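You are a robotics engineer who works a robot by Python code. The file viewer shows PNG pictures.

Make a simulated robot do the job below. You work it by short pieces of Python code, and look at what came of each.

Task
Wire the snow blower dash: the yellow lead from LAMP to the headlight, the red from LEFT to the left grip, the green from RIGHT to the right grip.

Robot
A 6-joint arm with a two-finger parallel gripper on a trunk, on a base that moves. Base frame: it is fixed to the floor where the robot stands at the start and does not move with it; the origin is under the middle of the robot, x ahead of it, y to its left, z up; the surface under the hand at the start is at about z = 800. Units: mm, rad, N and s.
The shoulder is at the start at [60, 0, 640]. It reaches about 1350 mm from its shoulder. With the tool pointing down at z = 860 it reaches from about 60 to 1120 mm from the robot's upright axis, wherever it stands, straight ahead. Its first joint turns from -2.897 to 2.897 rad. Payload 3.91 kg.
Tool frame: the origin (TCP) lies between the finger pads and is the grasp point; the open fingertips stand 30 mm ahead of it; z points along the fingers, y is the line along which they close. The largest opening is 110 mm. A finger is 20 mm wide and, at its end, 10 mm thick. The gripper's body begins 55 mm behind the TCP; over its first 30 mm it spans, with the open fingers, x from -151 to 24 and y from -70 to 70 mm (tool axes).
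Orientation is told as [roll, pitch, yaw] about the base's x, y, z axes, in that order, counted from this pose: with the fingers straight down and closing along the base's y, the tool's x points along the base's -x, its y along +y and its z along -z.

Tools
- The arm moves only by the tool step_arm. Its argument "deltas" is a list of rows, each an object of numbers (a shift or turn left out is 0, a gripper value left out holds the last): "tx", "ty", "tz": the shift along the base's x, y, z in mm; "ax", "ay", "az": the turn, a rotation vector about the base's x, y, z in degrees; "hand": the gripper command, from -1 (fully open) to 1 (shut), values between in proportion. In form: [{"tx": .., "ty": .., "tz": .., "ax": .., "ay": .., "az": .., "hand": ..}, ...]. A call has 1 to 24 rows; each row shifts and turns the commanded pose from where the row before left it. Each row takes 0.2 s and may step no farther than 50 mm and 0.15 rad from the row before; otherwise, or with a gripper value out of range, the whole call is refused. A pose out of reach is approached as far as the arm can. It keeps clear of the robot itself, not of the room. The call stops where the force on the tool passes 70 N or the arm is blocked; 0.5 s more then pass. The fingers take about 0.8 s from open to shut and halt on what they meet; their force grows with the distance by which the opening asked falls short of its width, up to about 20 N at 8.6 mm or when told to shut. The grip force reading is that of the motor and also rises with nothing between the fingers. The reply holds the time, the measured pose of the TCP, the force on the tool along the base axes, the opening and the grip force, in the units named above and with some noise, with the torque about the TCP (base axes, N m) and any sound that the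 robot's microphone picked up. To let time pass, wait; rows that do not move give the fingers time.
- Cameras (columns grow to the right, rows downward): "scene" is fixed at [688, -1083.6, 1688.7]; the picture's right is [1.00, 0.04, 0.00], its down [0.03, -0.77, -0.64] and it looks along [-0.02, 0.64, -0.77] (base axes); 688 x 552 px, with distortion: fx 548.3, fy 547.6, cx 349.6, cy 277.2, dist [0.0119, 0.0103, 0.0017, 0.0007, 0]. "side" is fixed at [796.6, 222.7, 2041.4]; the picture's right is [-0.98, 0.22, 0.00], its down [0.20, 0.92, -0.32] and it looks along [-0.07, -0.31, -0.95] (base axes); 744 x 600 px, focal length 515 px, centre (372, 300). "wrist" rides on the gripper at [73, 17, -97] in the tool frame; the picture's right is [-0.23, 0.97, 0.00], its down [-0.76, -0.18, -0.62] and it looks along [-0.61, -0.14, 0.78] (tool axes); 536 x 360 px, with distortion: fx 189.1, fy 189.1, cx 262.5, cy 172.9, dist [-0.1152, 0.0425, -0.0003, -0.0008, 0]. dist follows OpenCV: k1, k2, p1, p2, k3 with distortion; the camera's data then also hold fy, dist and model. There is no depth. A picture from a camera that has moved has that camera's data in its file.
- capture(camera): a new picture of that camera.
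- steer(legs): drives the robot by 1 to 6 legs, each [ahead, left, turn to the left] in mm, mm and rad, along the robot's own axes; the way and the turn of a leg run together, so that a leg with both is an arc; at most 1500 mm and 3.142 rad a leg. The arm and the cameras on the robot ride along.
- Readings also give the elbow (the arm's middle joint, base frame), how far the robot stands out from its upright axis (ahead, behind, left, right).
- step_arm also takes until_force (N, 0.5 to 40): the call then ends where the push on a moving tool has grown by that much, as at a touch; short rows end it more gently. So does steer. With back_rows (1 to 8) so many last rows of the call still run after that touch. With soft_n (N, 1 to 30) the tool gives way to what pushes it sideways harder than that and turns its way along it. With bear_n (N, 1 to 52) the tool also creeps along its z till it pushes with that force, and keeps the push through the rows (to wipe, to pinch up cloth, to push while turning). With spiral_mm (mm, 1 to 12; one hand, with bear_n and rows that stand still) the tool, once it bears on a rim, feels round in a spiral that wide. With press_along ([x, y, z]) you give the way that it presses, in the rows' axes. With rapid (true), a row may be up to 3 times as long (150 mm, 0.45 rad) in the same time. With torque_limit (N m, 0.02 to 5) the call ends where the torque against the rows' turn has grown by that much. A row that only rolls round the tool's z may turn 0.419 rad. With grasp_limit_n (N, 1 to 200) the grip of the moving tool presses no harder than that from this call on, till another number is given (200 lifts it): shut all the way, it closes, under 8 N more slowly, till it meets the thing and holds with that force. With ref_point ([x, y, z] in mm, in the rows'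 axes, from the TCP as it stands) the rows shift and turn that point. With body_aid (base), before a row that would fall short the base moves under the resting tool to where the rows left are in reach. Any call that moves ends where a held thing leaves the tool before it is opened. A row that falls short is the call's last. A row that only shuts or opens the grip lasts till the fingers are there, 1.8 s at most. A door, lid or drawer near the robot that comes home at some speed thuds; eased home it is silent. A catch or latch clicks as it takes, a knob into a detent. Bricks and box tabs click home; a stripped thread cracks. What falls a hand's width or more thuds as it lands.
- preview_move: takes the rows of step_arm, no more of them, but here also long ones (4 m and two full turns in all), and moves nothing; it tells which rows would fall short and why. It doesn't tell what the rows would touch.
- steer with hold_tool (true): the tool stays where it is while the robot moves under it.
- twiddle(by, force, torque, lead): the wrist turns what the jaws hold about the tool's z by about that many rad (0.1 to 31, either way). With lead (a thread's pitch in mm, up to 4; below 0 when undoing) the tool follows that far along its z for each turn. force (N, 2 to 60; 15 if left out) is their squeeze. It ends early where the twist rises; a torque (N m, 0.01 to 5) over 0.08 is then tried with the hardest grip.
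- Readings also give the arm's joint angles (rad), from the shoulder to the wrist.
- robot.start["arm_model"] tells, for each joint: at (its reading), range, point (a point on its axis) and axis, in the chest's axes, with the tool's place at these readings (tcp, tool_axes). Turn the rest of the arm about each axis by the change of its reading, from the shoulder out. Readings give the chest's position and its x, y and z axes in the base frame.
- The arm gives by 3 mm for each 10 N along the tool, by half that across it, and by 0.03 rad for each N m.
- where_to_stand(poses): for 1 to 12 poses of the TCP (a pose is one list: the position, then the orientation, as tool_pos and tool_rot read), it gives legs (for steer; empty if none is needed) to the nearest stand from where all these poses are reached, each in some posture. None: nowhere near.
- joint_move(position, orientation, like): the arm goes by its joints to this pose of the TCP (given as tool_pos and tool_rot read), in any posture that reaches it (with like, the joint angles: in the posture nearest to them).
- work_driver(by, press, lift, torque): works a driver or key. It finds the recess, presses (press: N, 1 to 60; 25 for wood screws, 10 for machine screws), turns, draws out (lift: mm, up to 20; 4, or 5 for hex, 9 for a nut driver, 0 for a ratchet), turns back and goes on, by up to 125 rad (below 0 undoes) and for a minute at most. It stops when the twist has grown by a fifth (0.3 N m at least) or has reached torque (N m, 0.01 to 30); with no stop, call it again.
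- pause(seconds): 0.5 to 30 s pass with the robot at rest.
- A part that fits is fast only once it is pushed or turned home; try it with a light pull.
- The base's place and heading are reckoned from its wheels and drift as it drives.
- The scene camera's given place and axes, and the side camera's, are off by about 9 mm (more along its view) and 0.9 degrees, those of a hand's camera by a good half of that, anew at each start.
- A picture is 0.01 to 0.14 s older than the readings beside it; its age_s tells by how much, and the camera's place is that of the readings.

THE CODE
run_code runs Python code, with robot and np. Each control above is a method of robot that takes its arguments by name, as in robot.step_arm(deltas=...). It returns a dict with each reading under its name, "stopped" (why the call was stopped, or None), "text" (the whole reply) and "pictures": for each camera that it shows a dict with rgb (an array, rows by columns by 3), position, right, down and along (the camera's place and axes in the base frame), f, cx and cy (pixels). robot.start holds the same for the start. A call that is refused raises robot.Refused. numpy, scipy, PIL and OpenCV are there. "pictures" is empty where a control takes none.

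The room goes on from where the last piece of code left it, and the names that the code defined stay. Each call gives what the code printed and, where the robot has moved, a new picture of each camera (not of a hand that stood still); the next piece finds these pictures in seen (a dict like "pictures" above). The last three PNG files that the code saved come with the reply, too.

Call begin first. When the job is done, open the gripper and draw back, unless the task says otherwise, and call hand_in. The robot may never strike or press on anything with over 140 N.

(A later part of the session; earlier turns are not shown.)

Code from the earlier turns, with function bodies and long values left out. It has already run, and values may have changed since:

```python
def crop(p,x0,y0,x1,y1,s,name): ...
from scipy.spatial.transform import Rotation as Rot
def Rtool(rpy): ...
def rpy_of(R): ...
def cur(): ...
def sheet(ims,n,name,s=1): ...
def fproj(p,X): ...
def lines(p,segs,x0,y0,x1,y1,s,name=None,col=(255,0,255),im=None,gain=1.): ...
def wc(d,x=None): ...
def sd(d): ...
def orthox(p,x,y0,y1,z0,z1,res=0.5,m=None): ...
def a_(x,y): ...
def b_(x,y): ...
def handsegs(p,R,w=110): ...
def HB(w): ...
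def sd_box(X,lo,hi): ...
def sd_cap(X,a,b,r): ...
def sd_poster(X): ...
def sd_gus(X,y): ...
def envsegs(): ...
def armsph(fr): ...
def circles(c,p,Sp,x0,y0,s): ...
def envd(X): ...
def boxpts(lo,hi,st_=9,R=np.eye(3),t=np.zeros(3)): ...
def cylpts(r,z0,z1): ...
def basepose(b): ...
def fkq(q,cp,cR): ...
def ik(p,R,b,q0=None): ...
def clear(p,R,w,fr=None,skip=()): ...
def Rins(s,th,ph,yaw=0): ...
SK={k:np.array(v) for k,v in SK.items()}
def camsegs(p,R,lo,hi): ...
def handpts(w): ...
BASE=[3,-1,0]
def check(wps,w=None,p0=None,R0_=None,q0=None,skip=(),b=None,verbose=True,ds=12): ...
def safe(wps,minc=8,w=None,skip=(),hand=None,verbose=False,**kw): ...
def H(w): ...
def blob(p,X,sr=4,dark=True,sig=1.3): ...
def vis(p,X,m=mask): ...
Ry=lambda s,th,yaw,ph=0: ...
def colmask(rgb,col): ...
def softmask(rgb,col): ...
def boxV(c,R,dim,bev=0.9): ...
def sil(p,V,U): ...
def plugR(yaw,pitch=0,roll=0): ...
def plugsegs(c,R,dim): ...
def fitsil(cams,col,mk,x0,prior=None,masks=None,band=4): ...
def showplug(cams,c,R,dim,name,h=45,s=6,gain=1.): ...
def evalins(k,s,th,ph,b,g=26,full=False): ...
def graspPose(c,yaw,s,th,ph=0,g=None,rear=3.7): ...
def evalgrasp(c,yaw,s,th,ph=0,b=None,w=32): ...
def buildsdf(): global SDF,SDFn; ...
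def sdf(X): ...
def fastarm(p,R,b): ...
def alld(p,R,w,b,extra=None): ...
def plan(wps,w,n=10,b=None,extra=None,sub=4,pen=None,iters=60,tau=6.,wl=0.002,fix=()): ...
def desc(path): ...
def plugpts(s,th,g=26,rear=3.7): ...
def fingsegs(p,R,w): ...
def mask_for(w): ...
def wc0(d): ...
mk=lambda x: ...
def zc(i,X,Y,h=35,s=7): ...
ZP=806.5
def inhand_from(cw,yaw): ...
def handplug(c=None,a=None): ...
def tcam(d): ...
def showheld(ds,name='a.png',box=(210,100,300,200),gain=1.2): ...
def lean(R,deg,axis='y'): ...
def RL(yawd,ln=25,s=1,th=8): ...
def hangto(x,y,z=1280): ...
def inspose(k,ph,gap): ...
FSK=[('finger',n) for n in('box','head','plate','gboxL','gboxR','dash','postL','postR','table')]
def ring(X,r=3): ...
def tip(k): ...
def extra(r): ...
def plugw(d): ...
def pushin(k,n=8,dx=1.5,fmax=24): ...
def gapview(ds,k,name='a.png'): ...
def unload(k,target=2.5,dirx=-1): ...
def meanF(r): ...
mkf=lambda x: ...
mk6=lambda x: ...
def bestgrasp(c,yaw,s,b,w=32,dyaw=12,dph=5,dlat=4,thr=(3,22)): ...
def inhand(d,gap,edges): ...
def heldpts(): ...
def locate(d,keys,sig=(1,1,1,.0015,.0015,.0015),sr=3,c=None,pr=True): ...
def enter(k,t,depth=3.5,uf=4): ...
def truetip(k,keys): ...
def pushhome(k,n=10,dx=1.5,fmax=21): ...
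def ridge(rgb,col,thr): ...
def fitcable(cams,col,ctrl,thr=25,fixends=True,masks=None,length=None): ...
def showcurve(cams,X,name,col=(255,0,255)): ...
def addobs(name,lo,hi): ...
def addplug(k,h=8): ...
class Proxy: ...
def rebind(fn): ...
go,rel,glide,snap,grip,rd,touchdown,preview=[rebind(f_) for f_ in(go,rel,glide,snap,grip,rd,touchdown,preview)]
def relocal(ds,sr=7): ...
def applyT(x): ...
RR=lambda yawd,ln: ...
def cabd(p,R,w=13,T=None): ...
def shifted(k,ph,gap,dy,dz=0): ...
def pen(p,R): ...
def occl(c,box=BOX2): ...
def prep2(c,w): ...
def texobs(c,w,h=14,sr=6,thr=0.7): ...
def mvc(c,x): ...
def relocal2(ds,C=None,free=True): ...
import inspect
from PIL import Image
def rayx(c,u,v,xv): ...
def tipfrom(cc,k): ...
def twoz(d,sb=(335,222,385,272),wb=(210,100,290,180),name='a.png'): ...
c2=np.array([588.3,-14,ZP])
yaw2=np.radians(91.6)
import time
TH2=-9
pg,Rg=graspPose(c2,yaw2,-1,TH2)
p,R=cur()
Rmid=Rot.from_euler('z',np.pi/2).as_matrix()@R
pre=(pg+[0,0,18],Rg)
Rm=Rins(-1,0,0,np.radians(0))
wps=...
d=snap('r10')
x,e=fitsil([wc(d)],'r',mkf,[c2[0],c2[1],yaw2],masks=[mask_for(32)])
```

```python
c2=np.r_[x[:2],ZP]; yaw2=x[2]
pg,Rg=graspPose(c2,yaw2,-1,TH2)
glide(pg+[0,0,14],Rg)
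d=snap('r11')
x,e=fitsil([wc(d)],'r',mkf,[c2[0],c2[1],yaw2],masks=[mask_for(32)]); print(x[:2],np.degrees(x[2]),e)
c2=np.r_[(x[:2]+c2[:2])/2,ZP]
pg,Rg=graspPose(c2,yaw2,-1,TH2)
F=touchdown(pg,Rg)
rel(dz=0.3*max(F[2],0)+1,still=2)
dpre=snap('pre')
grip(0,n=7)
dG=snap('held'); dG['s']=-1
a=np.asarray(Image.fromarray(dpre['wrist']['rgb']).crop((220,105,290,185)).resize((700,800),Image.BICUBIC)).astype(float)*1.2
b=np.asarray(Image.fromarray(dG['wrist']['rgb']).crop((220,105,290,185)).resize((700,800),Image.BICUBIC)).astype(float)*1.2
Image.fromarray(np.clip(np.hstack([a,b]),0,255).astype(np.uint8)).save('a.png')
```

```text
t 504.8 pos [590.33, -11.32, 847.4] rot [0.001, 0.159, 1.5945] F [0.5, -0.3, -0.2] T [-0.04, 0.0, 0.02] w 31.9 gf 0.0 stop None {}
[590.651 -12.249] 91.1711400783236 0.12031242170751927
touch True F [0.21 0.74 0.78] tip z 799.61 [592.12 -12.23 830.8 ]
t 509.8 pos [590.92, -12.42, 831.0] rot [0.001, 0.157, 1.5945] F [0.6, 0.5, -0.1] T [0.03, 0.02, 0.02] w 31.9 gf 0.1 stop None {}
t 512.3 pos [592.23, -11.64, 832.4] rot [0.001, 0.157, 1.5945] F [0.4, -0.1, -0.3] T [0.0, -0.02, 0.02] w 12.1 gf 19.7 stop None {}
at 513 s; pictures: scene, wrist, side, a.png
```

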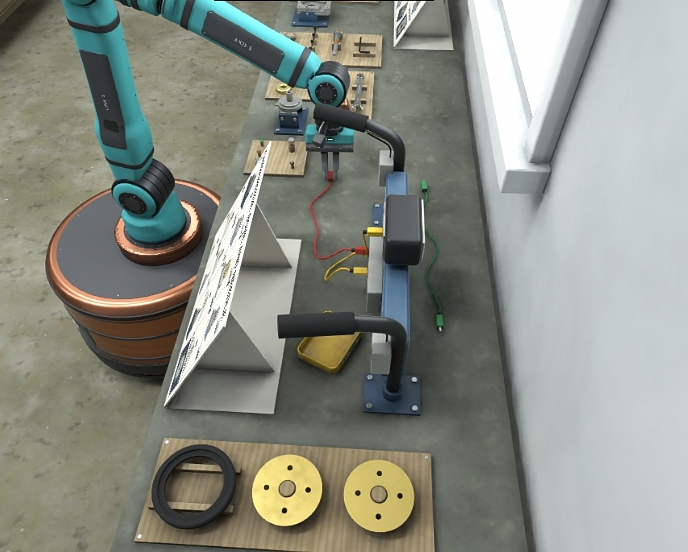

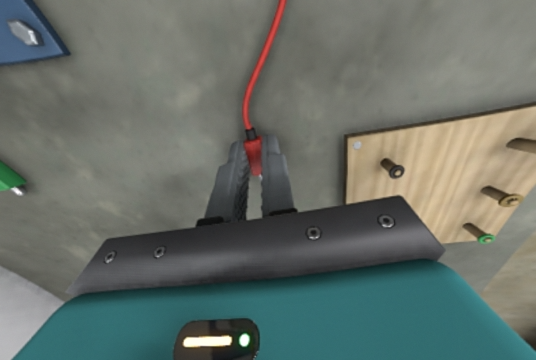

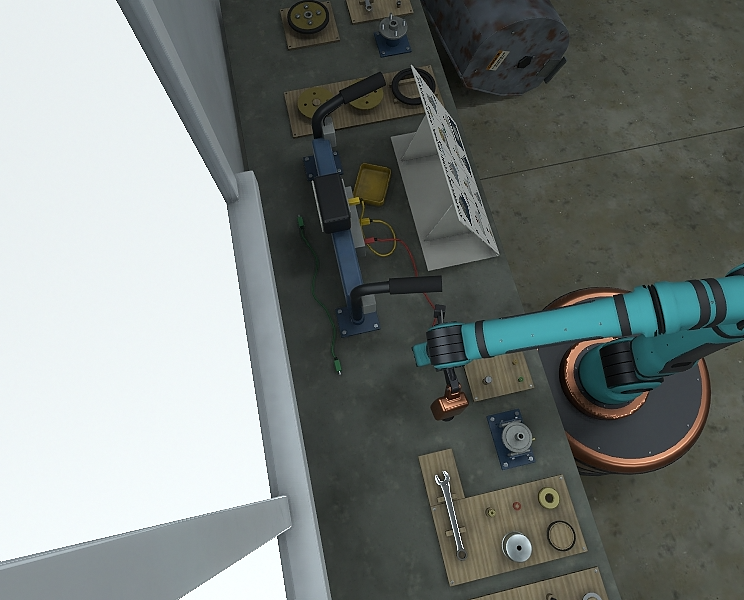

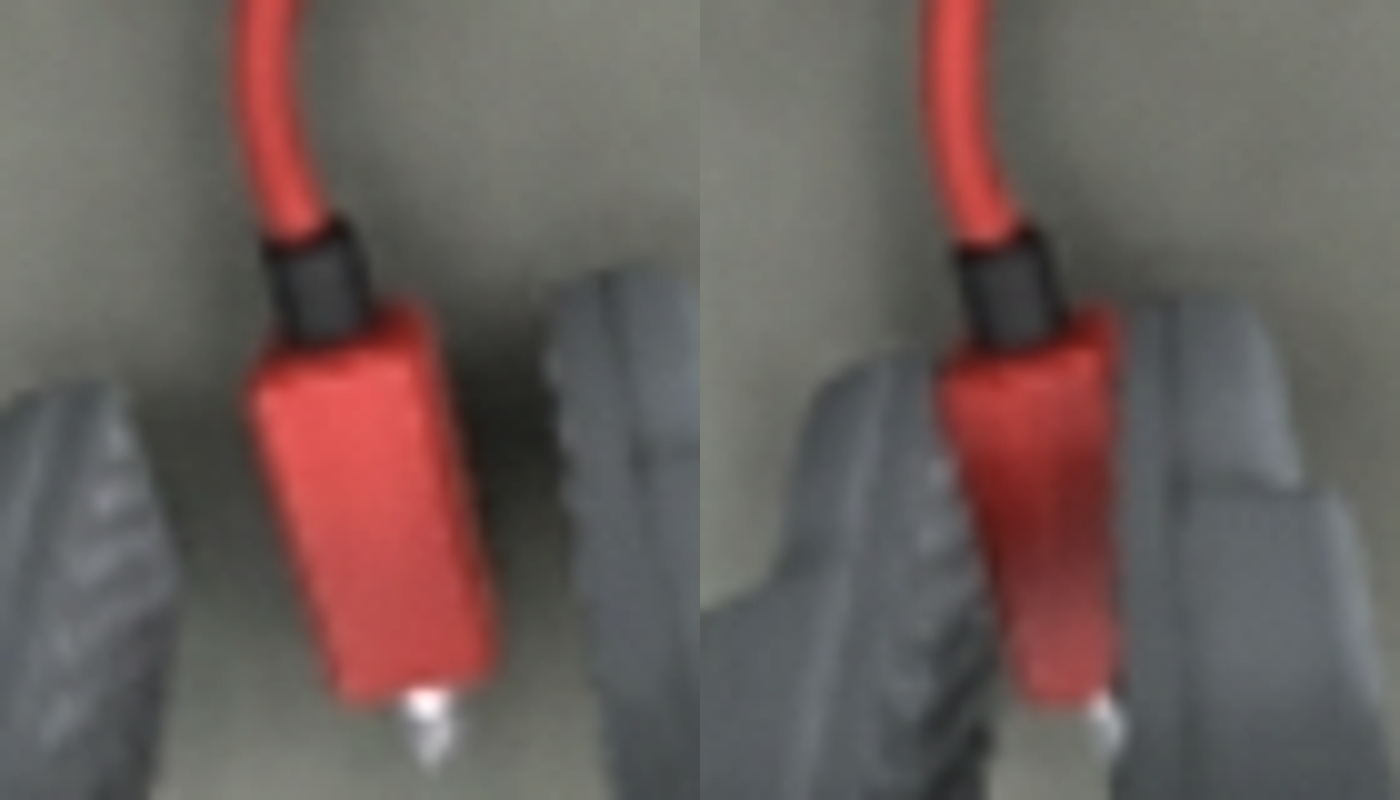

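```python
HC,HA=inhand(dG,1.0,[(249.5,141.7,-12.7),(255.5,175.3,12.8)]); print(HC,HA)
rel(dz=30,dy=-8,n=6,still=2)
d=snap('r12'); showheld([dG,d])
```

```text
edge at y -1.1 along -2.14
edge at y -3.5 along -0.48
[-2.726  0.    25.609] [-0.988 -0.    -0.156]
t 514.5 pos [592.74, -21.34, 862.5] rot [0.001, 0.157, 1.5945] F [0.5, -0.3, -0.3] T [-0.04, 0.03, 0.02] w 12.1 gf 20.0 stop None {}
at 515 s; pictures: scene, wrist, side, a.png
```

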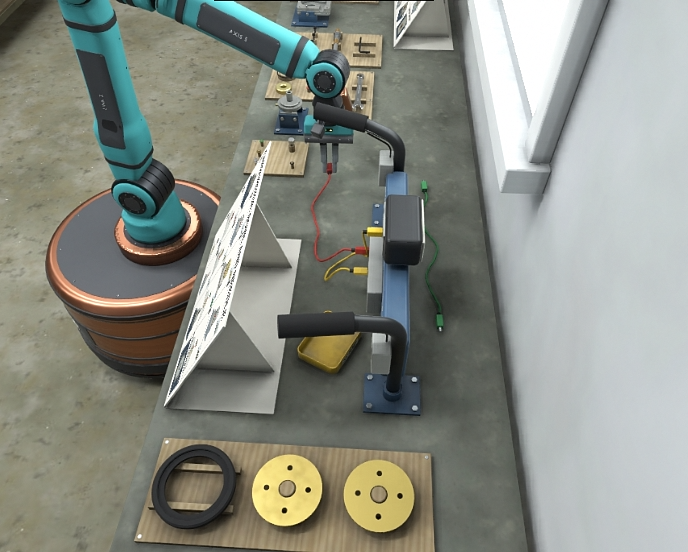

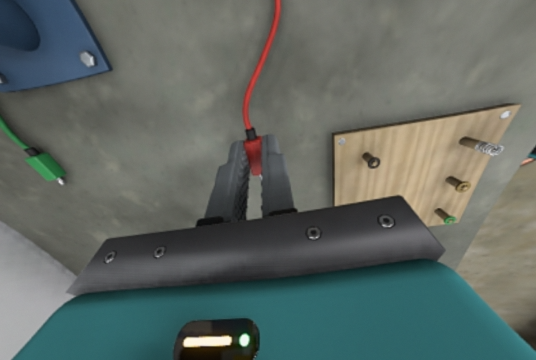

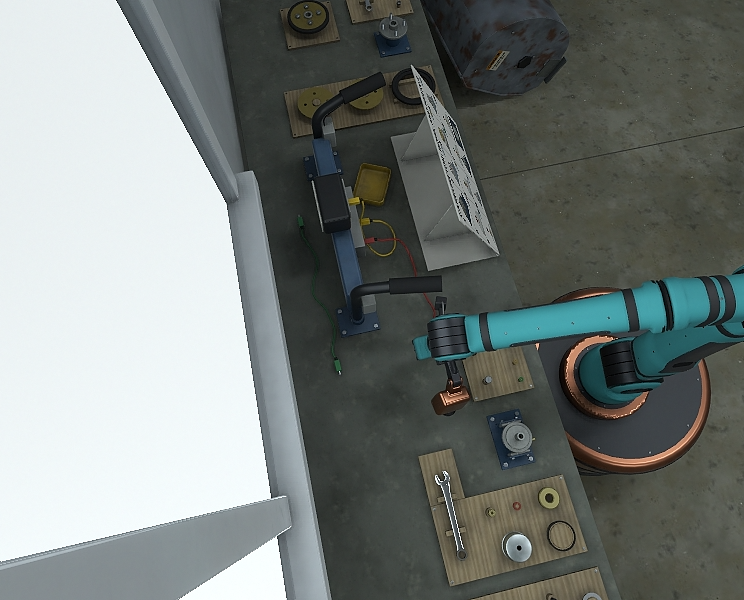

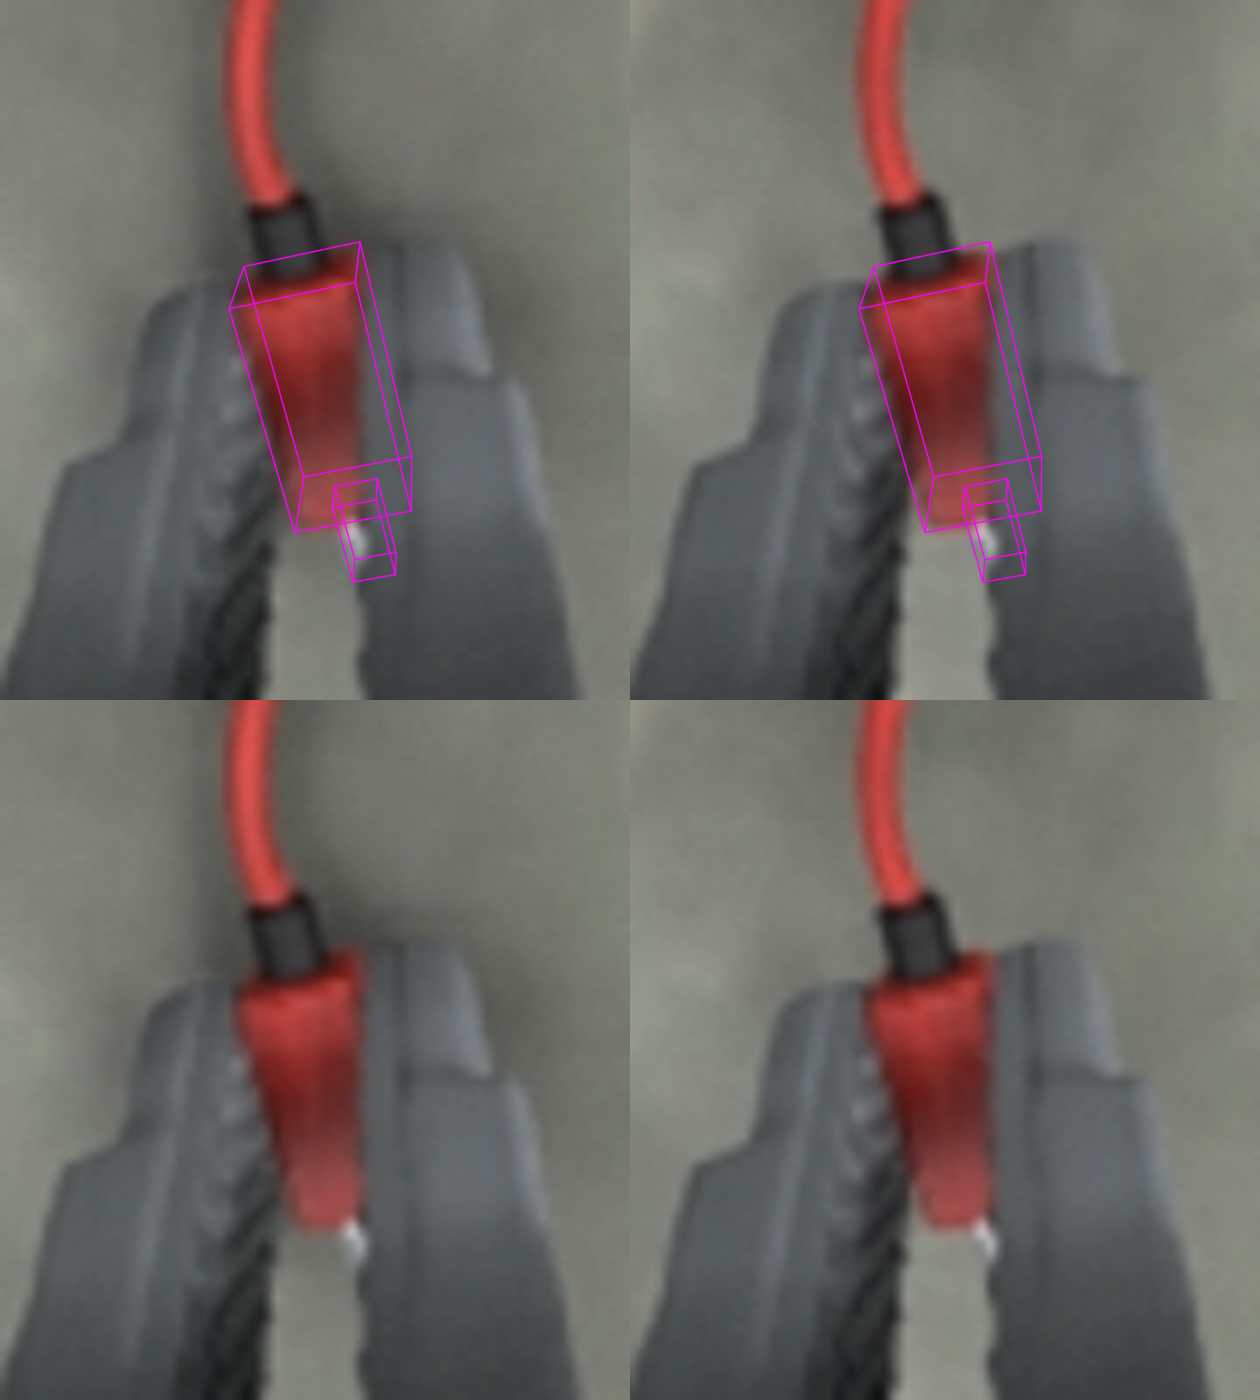

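```python
p,R=cur()
for ph in (-90,-80,-70,-60,-50):
    w=inspose('GL',ph,-10); q,ok,fr=ik(*w,BASE,np.array([0.05,0.24,0,1.94,-1.4,1.5,0.6]))
    print(ph,ok,q.round(2),clear(*w,12.5,fr,skip=FSK)[:4])
S1=inspose('GL',-72,22)
mid=(np.array([625,-60,905.]),Rins(-1,TH2,-25,np.radians(50)))
t0=time.time()
pathS=plan([(p,R),mid,S1],12.2,n=8,extra=heldpts(),iters=30)
print(time.time()-t0)
print(check(pathS[1:],skip=FSK))
for w in pathS:
    tail=w[0]+w[1]@(HC-HA*21); print(tail.round(0),np.linalg.norm(tail-(SK['LEFT']-[34.5,0,0])).round(0))
```

```text
-90 True [ 0.05  0.29  0.    1.87 -1.5   1.68  0.59] [(51.9, 'finger', 'bendL'), (53.1, 'body', 'gboxL'), (62.4, 'arm', 'table'), (63.8, 'body', 'bendL')]
-80 True [ 0.06  0.26  0.    1.83 -1.36  1.59  0.5 ] [(47.4, 'body', 'gboxL'), (48.7, 'finger', 'bendL'), (49.8, 'body', 'bendL'), (50.2, 'body', 'gripL')]
-70 True [ 0.07  0.23  0.    1.79 -1.21  1.52  0.4 ] [(32.9, 'body', 'gripL'), (34.7, 'body', 'bendL'), (36.2, 'body', 'tubeL'), (42.4, 'body', 'gboxL')]
-60 True [ 0.1   0.21  0.    1.75 -1.05  1.47  0.3 ] [(15.8, 'body', 'gripL'), (18.4, 'body', 'tubeL'), (18.9, 'body', 'bendL'), (34.1, 'body', 'postL')]
-50 True [ 0.13  0.2   0.    1.7  -0.89  1.44  0.18] [(0.8, 'body', 'tubeL'), (1.0, 'body', 'gripL'), (2.6, 'body', 'bendL'), (25.4, 'body', 'postL')]
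11.045028686523438
leg 0 [599. -30. 869.] (33.7, 'arm', 'gripL', np.float64(0.2)) q [ 0.15 -0.03  0.    2.   -0.34  1.05 -1.39]
leg 1 [607. -41. 878.] (43.2, 'cam', 'gripL', np.float64(0.2)) q [ 0.13 -0.04  0.    2.02 -0.51  1.01 -1.08]
leg 2 [614. -54. 888.] (51.0, 'cam', 'gripL', np.float64(0.2)) q [ 0.1  -0.03  0.    2.02 -0.7   1.02 -0.77]
leg 3 [622. -66. 898.] (52.6, 'copper', 'table', np.float64(0.6)) q [ 0.08 -0.01  0.    2.02 -0.87  1.07 -0.47]
leg 4 [630. -79. 908.] (53.4, 'copper', 'table', np.float64(0.2)) q [ 0.06  0.03  0.    2.   -1.02  1.16 -0.19]
leg 5 [638. -91. 918.] (47.2, 'body', 'gripL', np.float64(1.0)) q [ 0.05  0.07  0.    1.98 -1.13  1.28  0.05]
leg 6 [ 646. -105.  928.] (40.1, 'body', 'gripL', np.float64(1.0)) q [ 0.06  0.12  0.    1.94 -1.2   1.41  0.26]
leg 7 [ 662. -121.  941.] (32.2, 'body', 'gripL', np.float64(1.0)) q [ 0.07  0.19  0.    1.87 -1.24  1.53  0.44]
(32.2, 'body', 'gripL', np.float64(1.0))
[593. -44. 837.] 284.0
[599. -55. 846.] 271.0
[604. -69. 859.] 255.0
[609. -83. 872.] 240.0
[614. -97. 884.] 226.0
[ 618. -109.  897.] 215.0
[ 622. -120.  908.] 205.0
[ 627. -132.  920.] 196.0
[ 640. -145.  933.] 185.0
at 515 s; pictures: none, as the robot has not moved
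```

```python
S1=inspose('GL',-78,22)
r=safe(pathS[1:-1]+[S1],step=10,astep=0.06,skip=FSK)
d=snap('r13')
pw,Rw,cc=locate(d,['GL'])
print('true tip',tipfrom(cc,'GL'),'read',tip('GL'))
Image.fromarray(d['wrist']['rgb']).resize((1072,720),Image.BICUBIC).save('b.png')
showheld([dG,d])
```

```text
min clearance (33.7, 'arm', 'gripL', np.float64(0.2))
t 526.8 pos [662.61, -119.44, 937.5] rot [-1.365, 0.032, -0.1555] F [-0.3, -0.3, 0.4] T [0.02, 0.01, -0.04] w 12.2 gf 19.7 stop None {}
Traceback (most recent call last):
  File "code109", line 5, in <module>
    pw,Rw,cc=locate(d,['GL'])
             ~~~~~~^^^^^^^^^^
  File "code65", line 9, in locate
    s=least_squares(f,np.zeros(6),loss='soft_l1',x_scale=[1,1,1,.002,.002,.002]); cc=pert(c,s.x); tc=toolcam(xw)
  File "code65", line 8, in <lambda>
    f=lambda e:np.r_[np.concatenate([(fproj(pert(c,e),SK[k])-[u,v])/0.15 for k,u,v in ob]),e/np.array(sig)]
                     ~~~~~~~~~~~~~~^^^^^^^^^^^^^^^^^^^^^^^^^^^^^^^^^^^^^^^^^^^^^^^^^^^^^^^
ValueError: need at least one array to concatenate
at 527 s; pictures: scene, wrist, side
```

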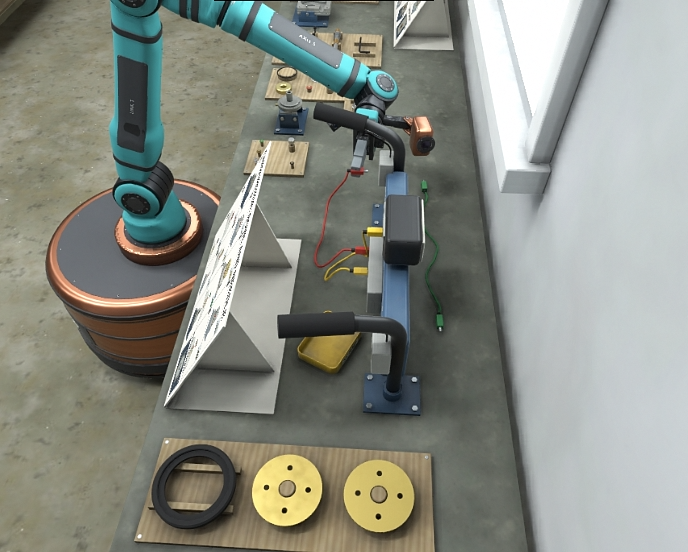

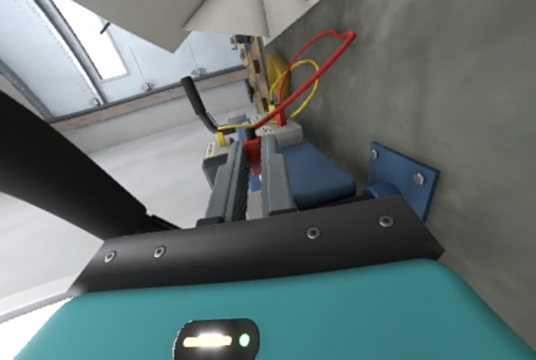

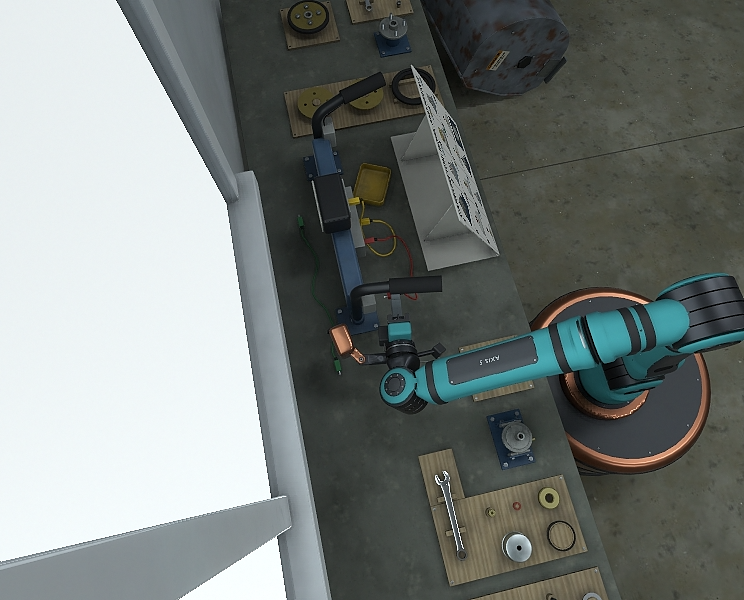

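```python
c=wc(d); print(fproj(c,SK['GL']), tip('GL'))
o=relocal2([d],free=False); print(tipfrom(o[1][0],'GL'))
a=np.asarray(Image.fromarray(d['wrist']['rgb']).crop((190,100,330,230)).resize((1120,1040),Image.BICUBIC)).astype(float)*1.4
Image.fromarray(np.clip(a,0,255).astype(np.uint8)).save('b.png')
showheld([dG,d])
```

```text
[266.782 200.548] [-21.47   0.88  -0.98]
n [43] shift [-0.161  0.082  0.55 ] med px 0.19600040429635612
[[-0.404  0.191  0.312 -0.755  0.072  0.336]]
[-21.84   1.28  -0.9 ]
at 527 s; pictures: b.png, a.png
```

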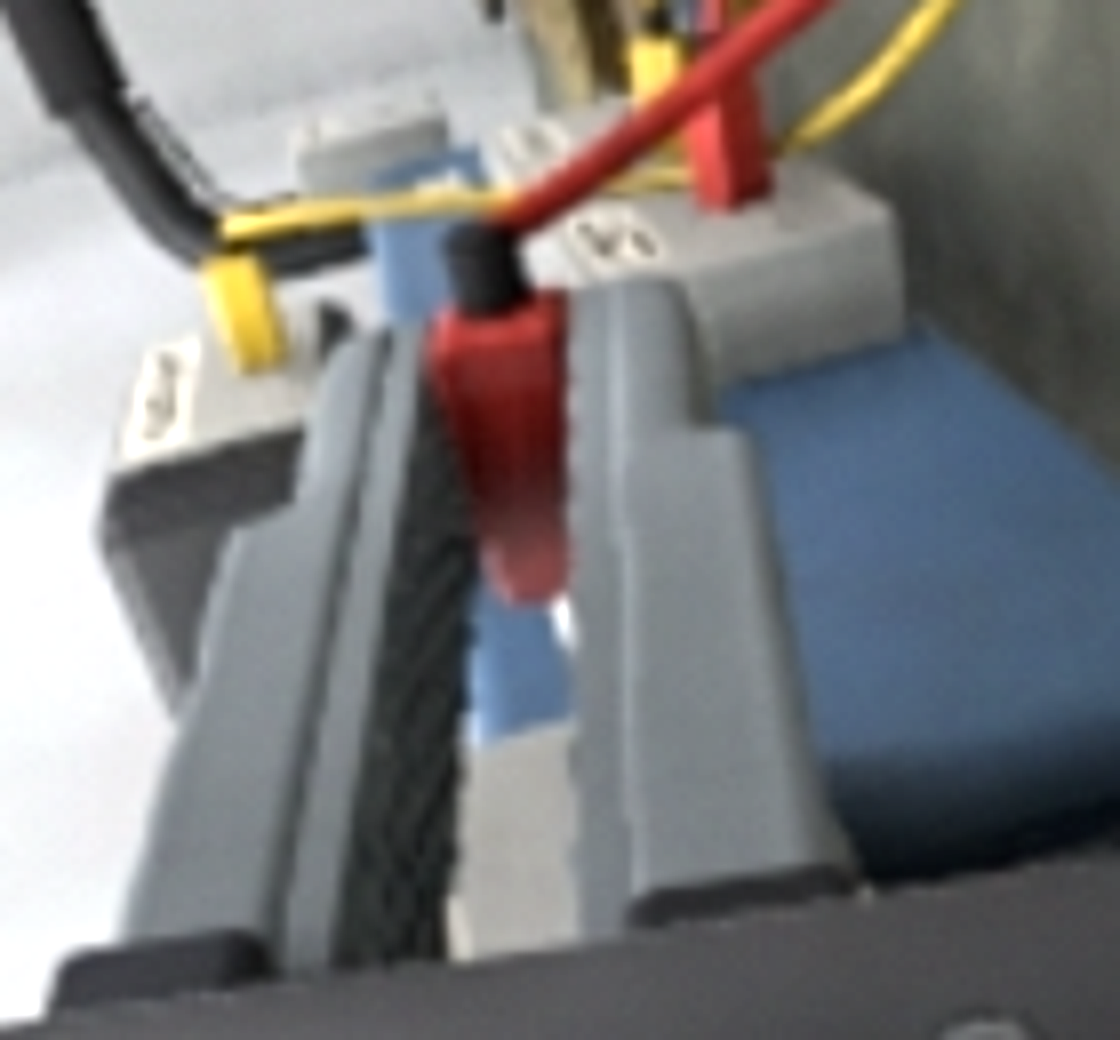

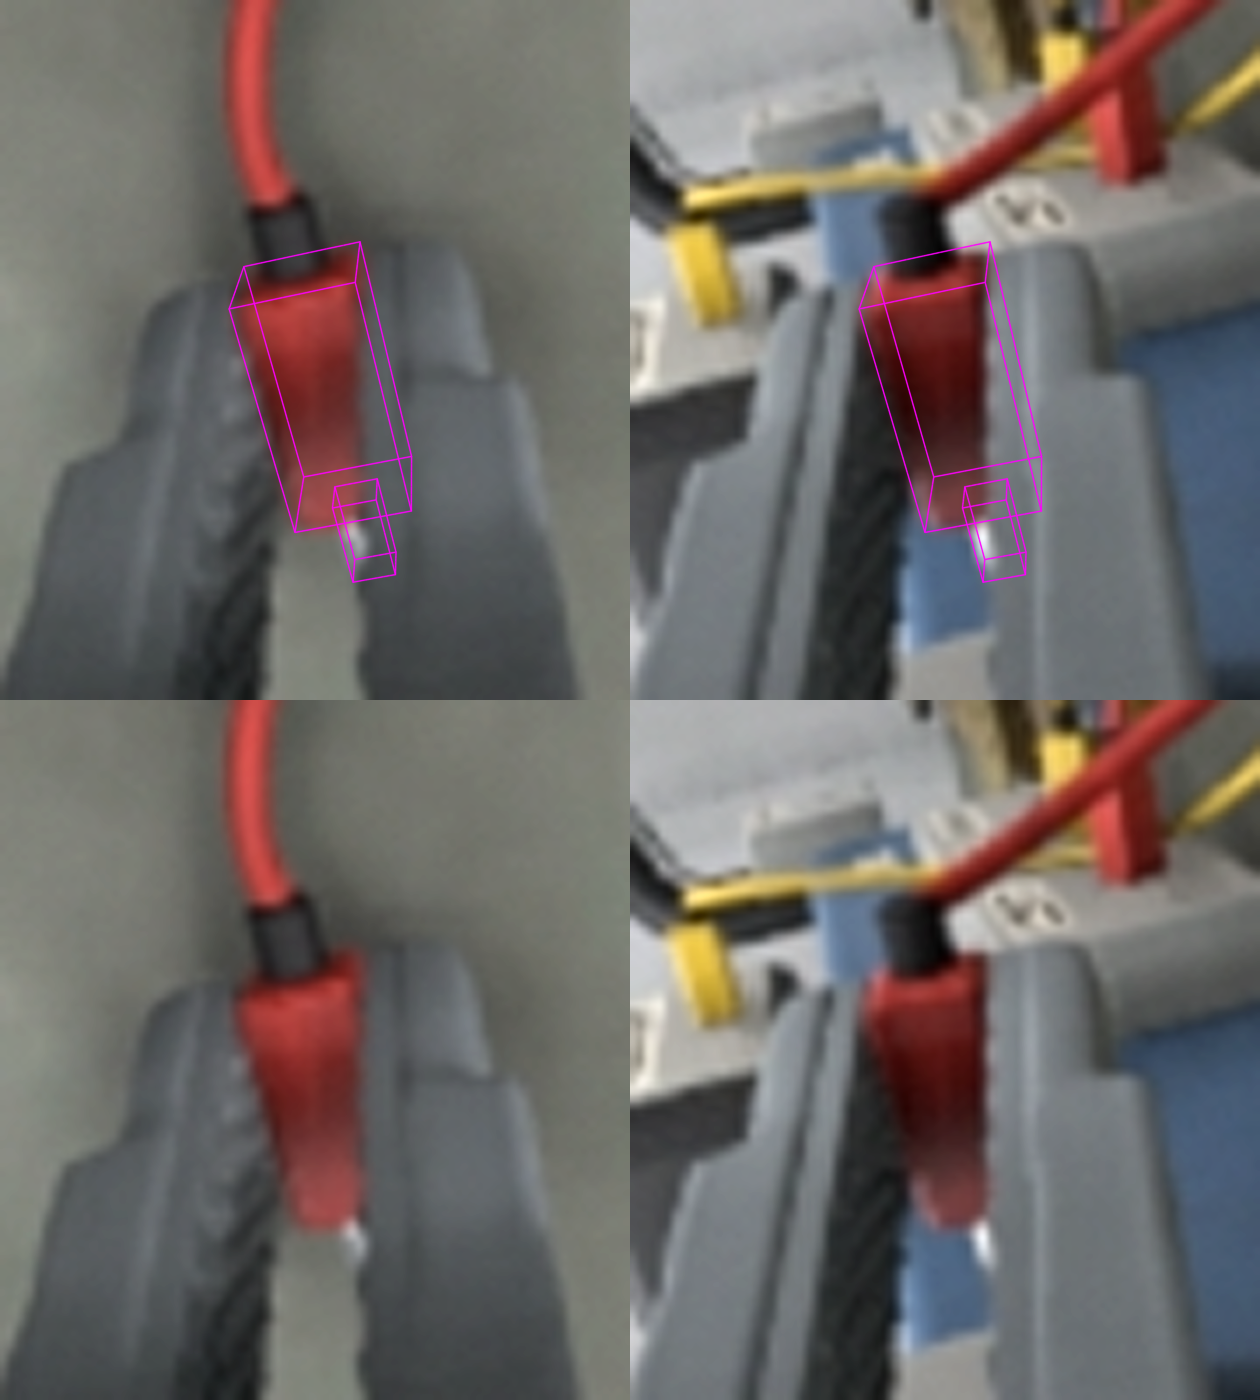

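```python
w=shifted('GL',-78,9,0,-7)
glide(*w)
d=snap('r14')
c=wc(d); print(fproj(c,SK['GL']), tip('GL'))
o=relocal2([d],free=False); print(tipfrom(o[1][0],'GL'))
gapview([d],'GL')
```

```text
t 528.7 pos [674.7, -121.74, 931.5] rot [-1.364, 0.035, -0.1625] F [-0.3, -0.8, -0.2] T [0.01, 0.02, 0.03] w 12.2 gf 20.0 stop None {}
[257.601 193.162] [-9.58 -1.57 -7.08]
n [35] shift [-0.099 -0.165  0.235] med px 0.1960343803106568
[[-0.231 -0.417  0.055 -0.391  0.066 -0.109]]
[-10.07  -1.61  -7.04]
at 529 s; pictures: scene, wrist, side, a.png
```

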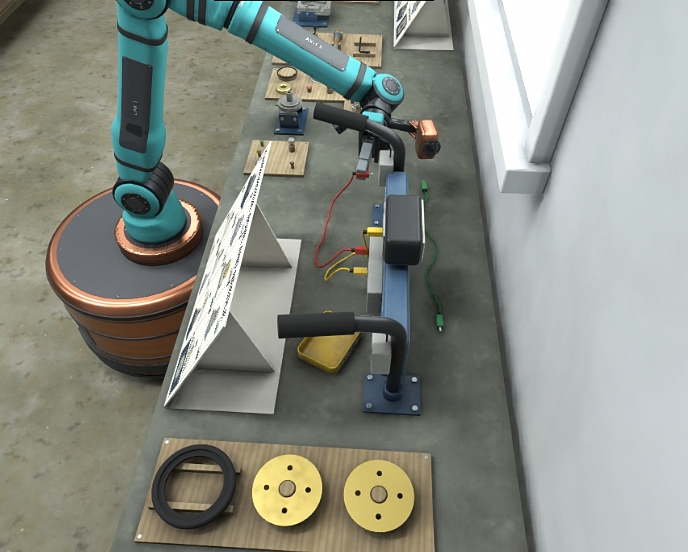

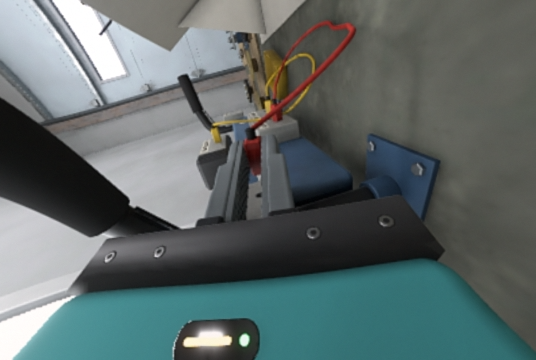

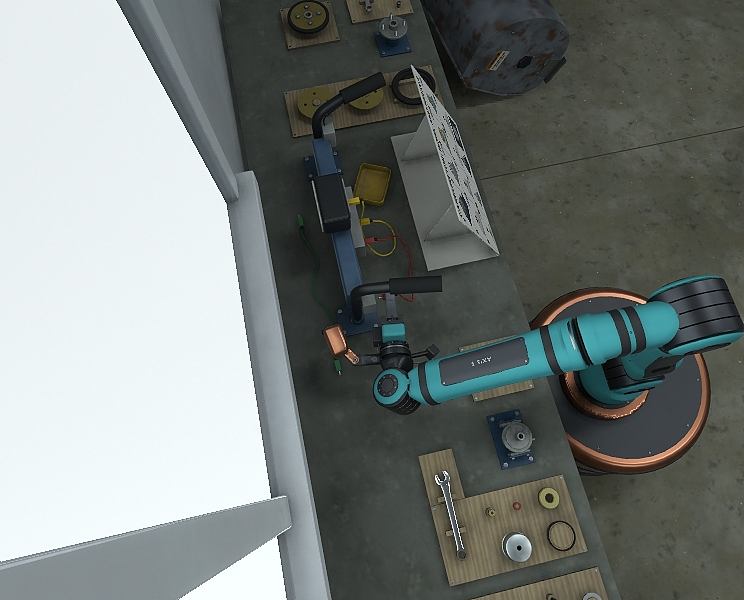

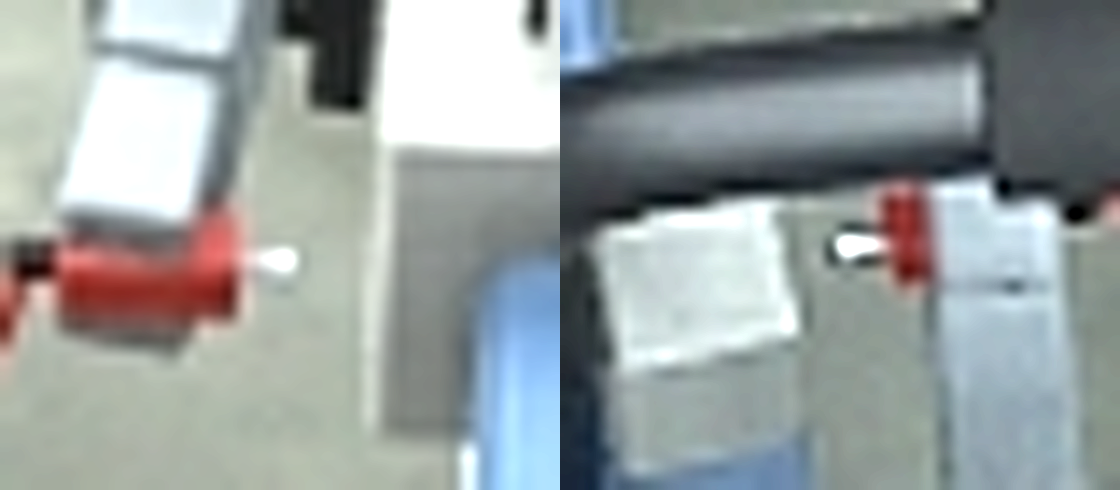

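```python
c=o[1][0]; print(fproj(c,SK['GL']),blob(c,SK['GL'],3))
S=SK['GL']
segs=[(S-[0,4,0],S+[0,4,0]),(S-[0,0,4],S+[0,0,4])]
a=lines(c,segs,235,165,285,225,16,gain=1.8); b=lines(c,[],235,165,285,225,16,gain=1.8)
sheet([a,b],2,'a.png')
```

```text
[257.936 193.887] (np.float64(258.1375229923014), np.float64(194.95687614314522), 0.5538483262062073)
at 529 s; pictures: a.png
```

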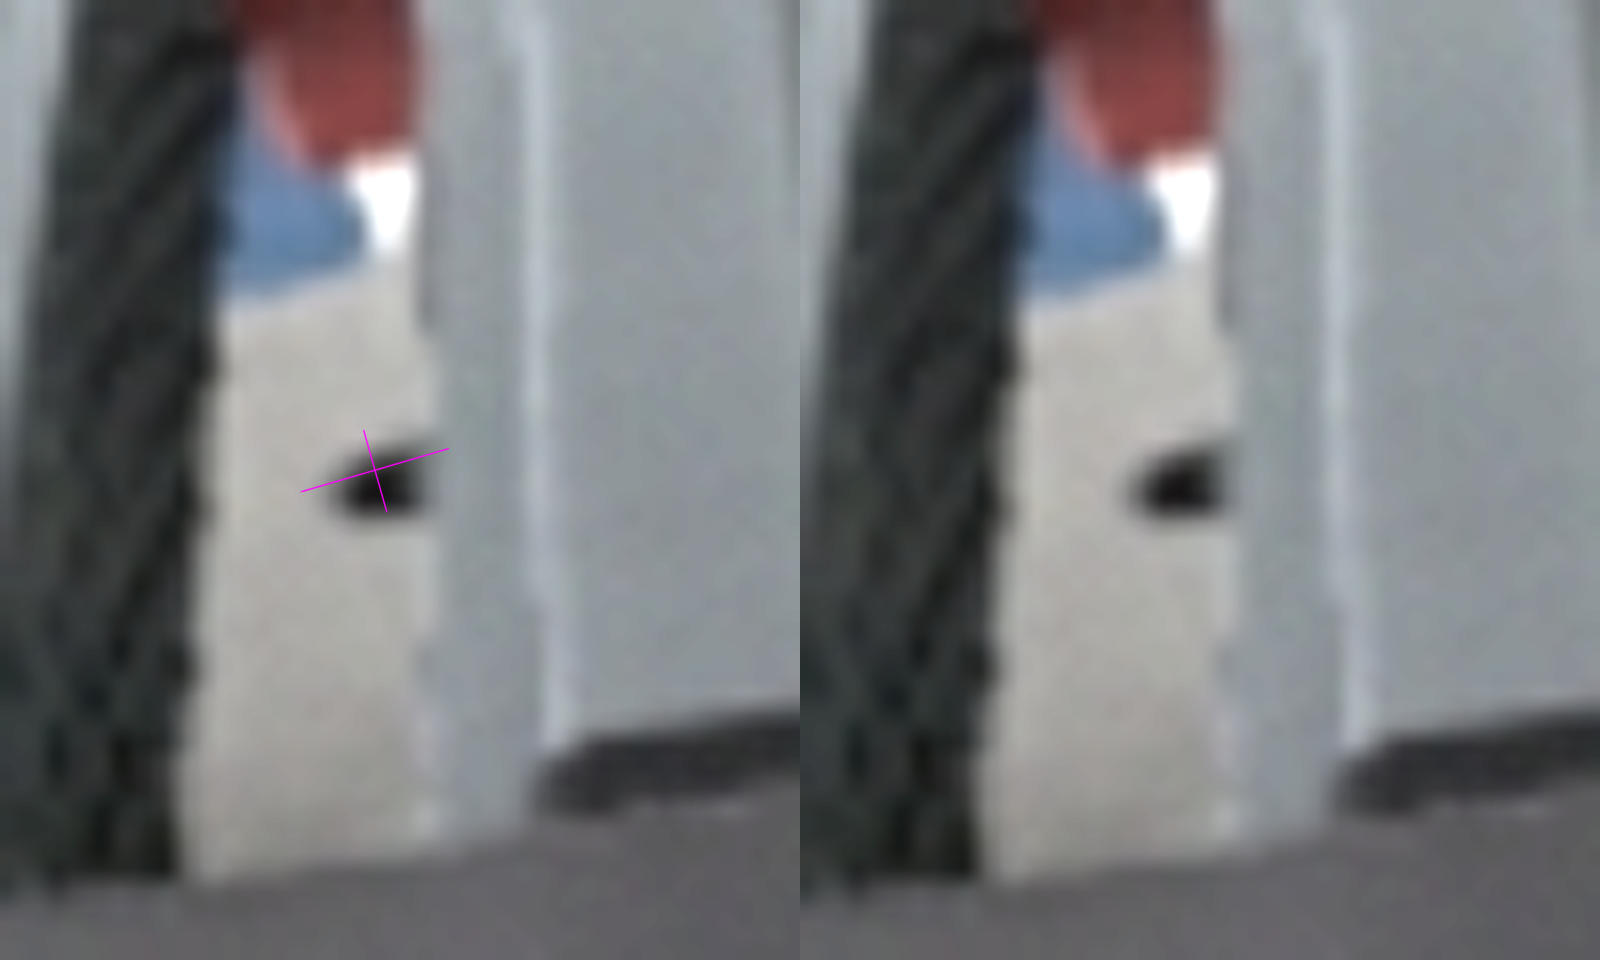

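```python
rel(dx=6,dy=2.1,dz=6.3,n=5,still=3)
d=snap('r15'); o=relocal2([d],free=False); t=tipfrom(o[1][0],'GL'); print(t,tip('GL'))
t=t+[-0.3,-0.6,0.7]
r=enter('GL',t,depth=3.0,uf=4)
```

```text
t 530.9 pos [682.12, -119.5, 938.0] rot [-1.364, 0.035, -0.1625] F [0.3, 0.1, -0.3] T [0.02, -0.03, 0.0] w 12.1 gf 19.5 stop None {}
n [27] shift [-0.116 -0.045  0.149] med px 0.2214185105612785
[[-0.275 -0.103  0.171 -0.111  0.534 -0.213]]
[-3.07  0.74 -0.71] [-2.26  0.57 -0.68]
  tip [ 2.57  1.24 -0.28] F [-2.8, -2.0, 1.0] T [-0.06, -0.01, -0.12] w 12.1
  >> ['mean force: [-2.54, -1.83, 1.21]']
at 534 s; pictures: scene, wrist, side
```

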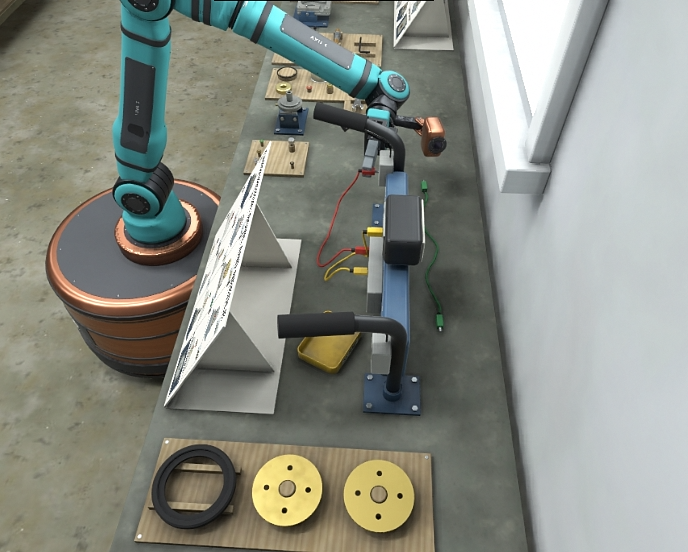

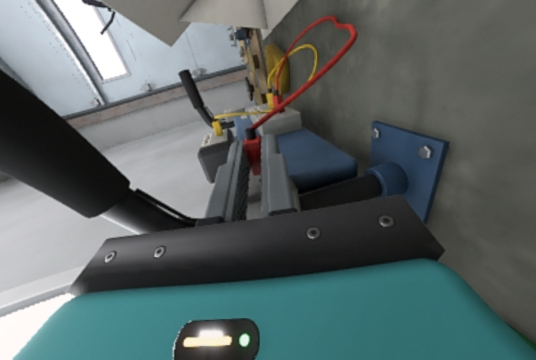

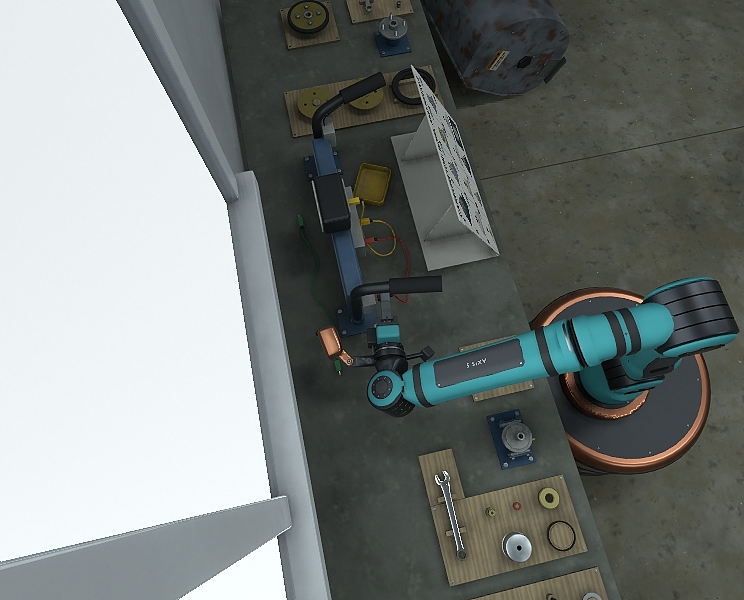

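```python
rel(dy=-0.4,dz=0.2,n=1,still=3)
s_=pushhome('GL',n=3,dx=1.2,fmax=12)
```

```text
t 534.6 pos [687.02, -118.74, 938.2] rot [-1.365, 0.028, -0.1665] F [-2.7, -2.6, 0.9] T [-0.02, 0.0, -0.1] w 12.1 gf 20.6 stop None {}
F [-3.98 -0.08  0.84] tip [2.36 0.24 0.42] w 12.1 [] 
F [-4.48  0.94  0.78] tip [ 4.05  0.13 -0.23] w 12.1 [] 
F [-8.03  1.2   0.2 ] tip [ 6.22  0.5  -0.21] w 12.1 []
at 538 s; pictures: scene, wrist, side
```

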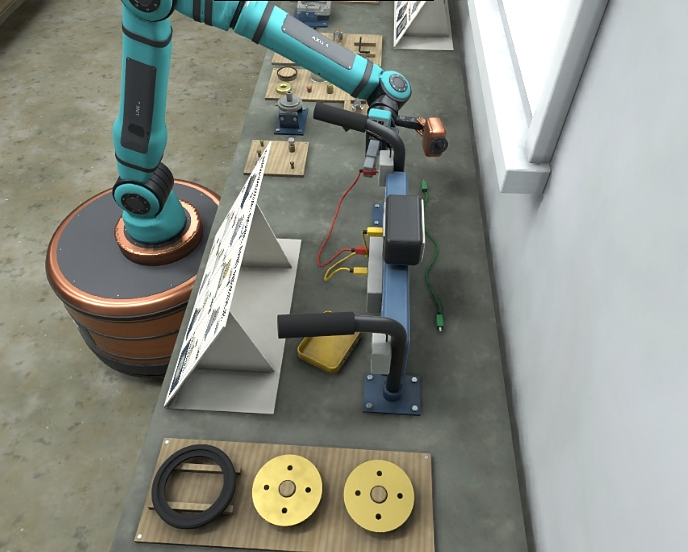

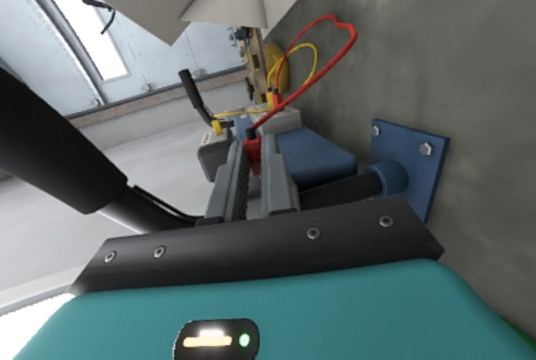

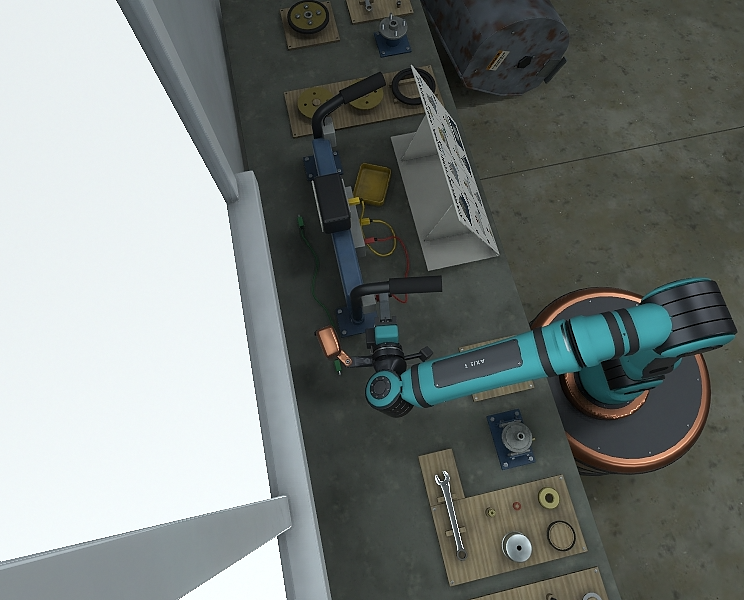

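```python
s_=pushhome('GL',n=8,dx=1.3,fmax=20)
d=snap('r16'); gapview([d],'GL','b.png'); showheld([dG,d])
```

```text
F [-9.23  0.88 -1.84] tip [ 6.09 -0.29 -0.03] w 12.1 [] 
F [-10.68   1.48  -0.29] tip [ 6.43 -0.28 -0.18] w 12.1 [] 
F [-8.84  0.41 -0.22] tip [ 9.09  1.25 -0.28] w 12.1 [] 
F [-8.76  1.28 -0.44] tip [ 8.68 -0.64 -0.78] w 12.1 [] 
F [-10.02  -1.12   0.26] tip [10.04  0.49  0.52] w 12.1 ['heard: snap'] 
F [-17.39   2.22  -3.14] tip [9.98 0.38 0.55] w 12.1 []
at 545 s; pictures: scene, wrist, side, b.png, a.png
```

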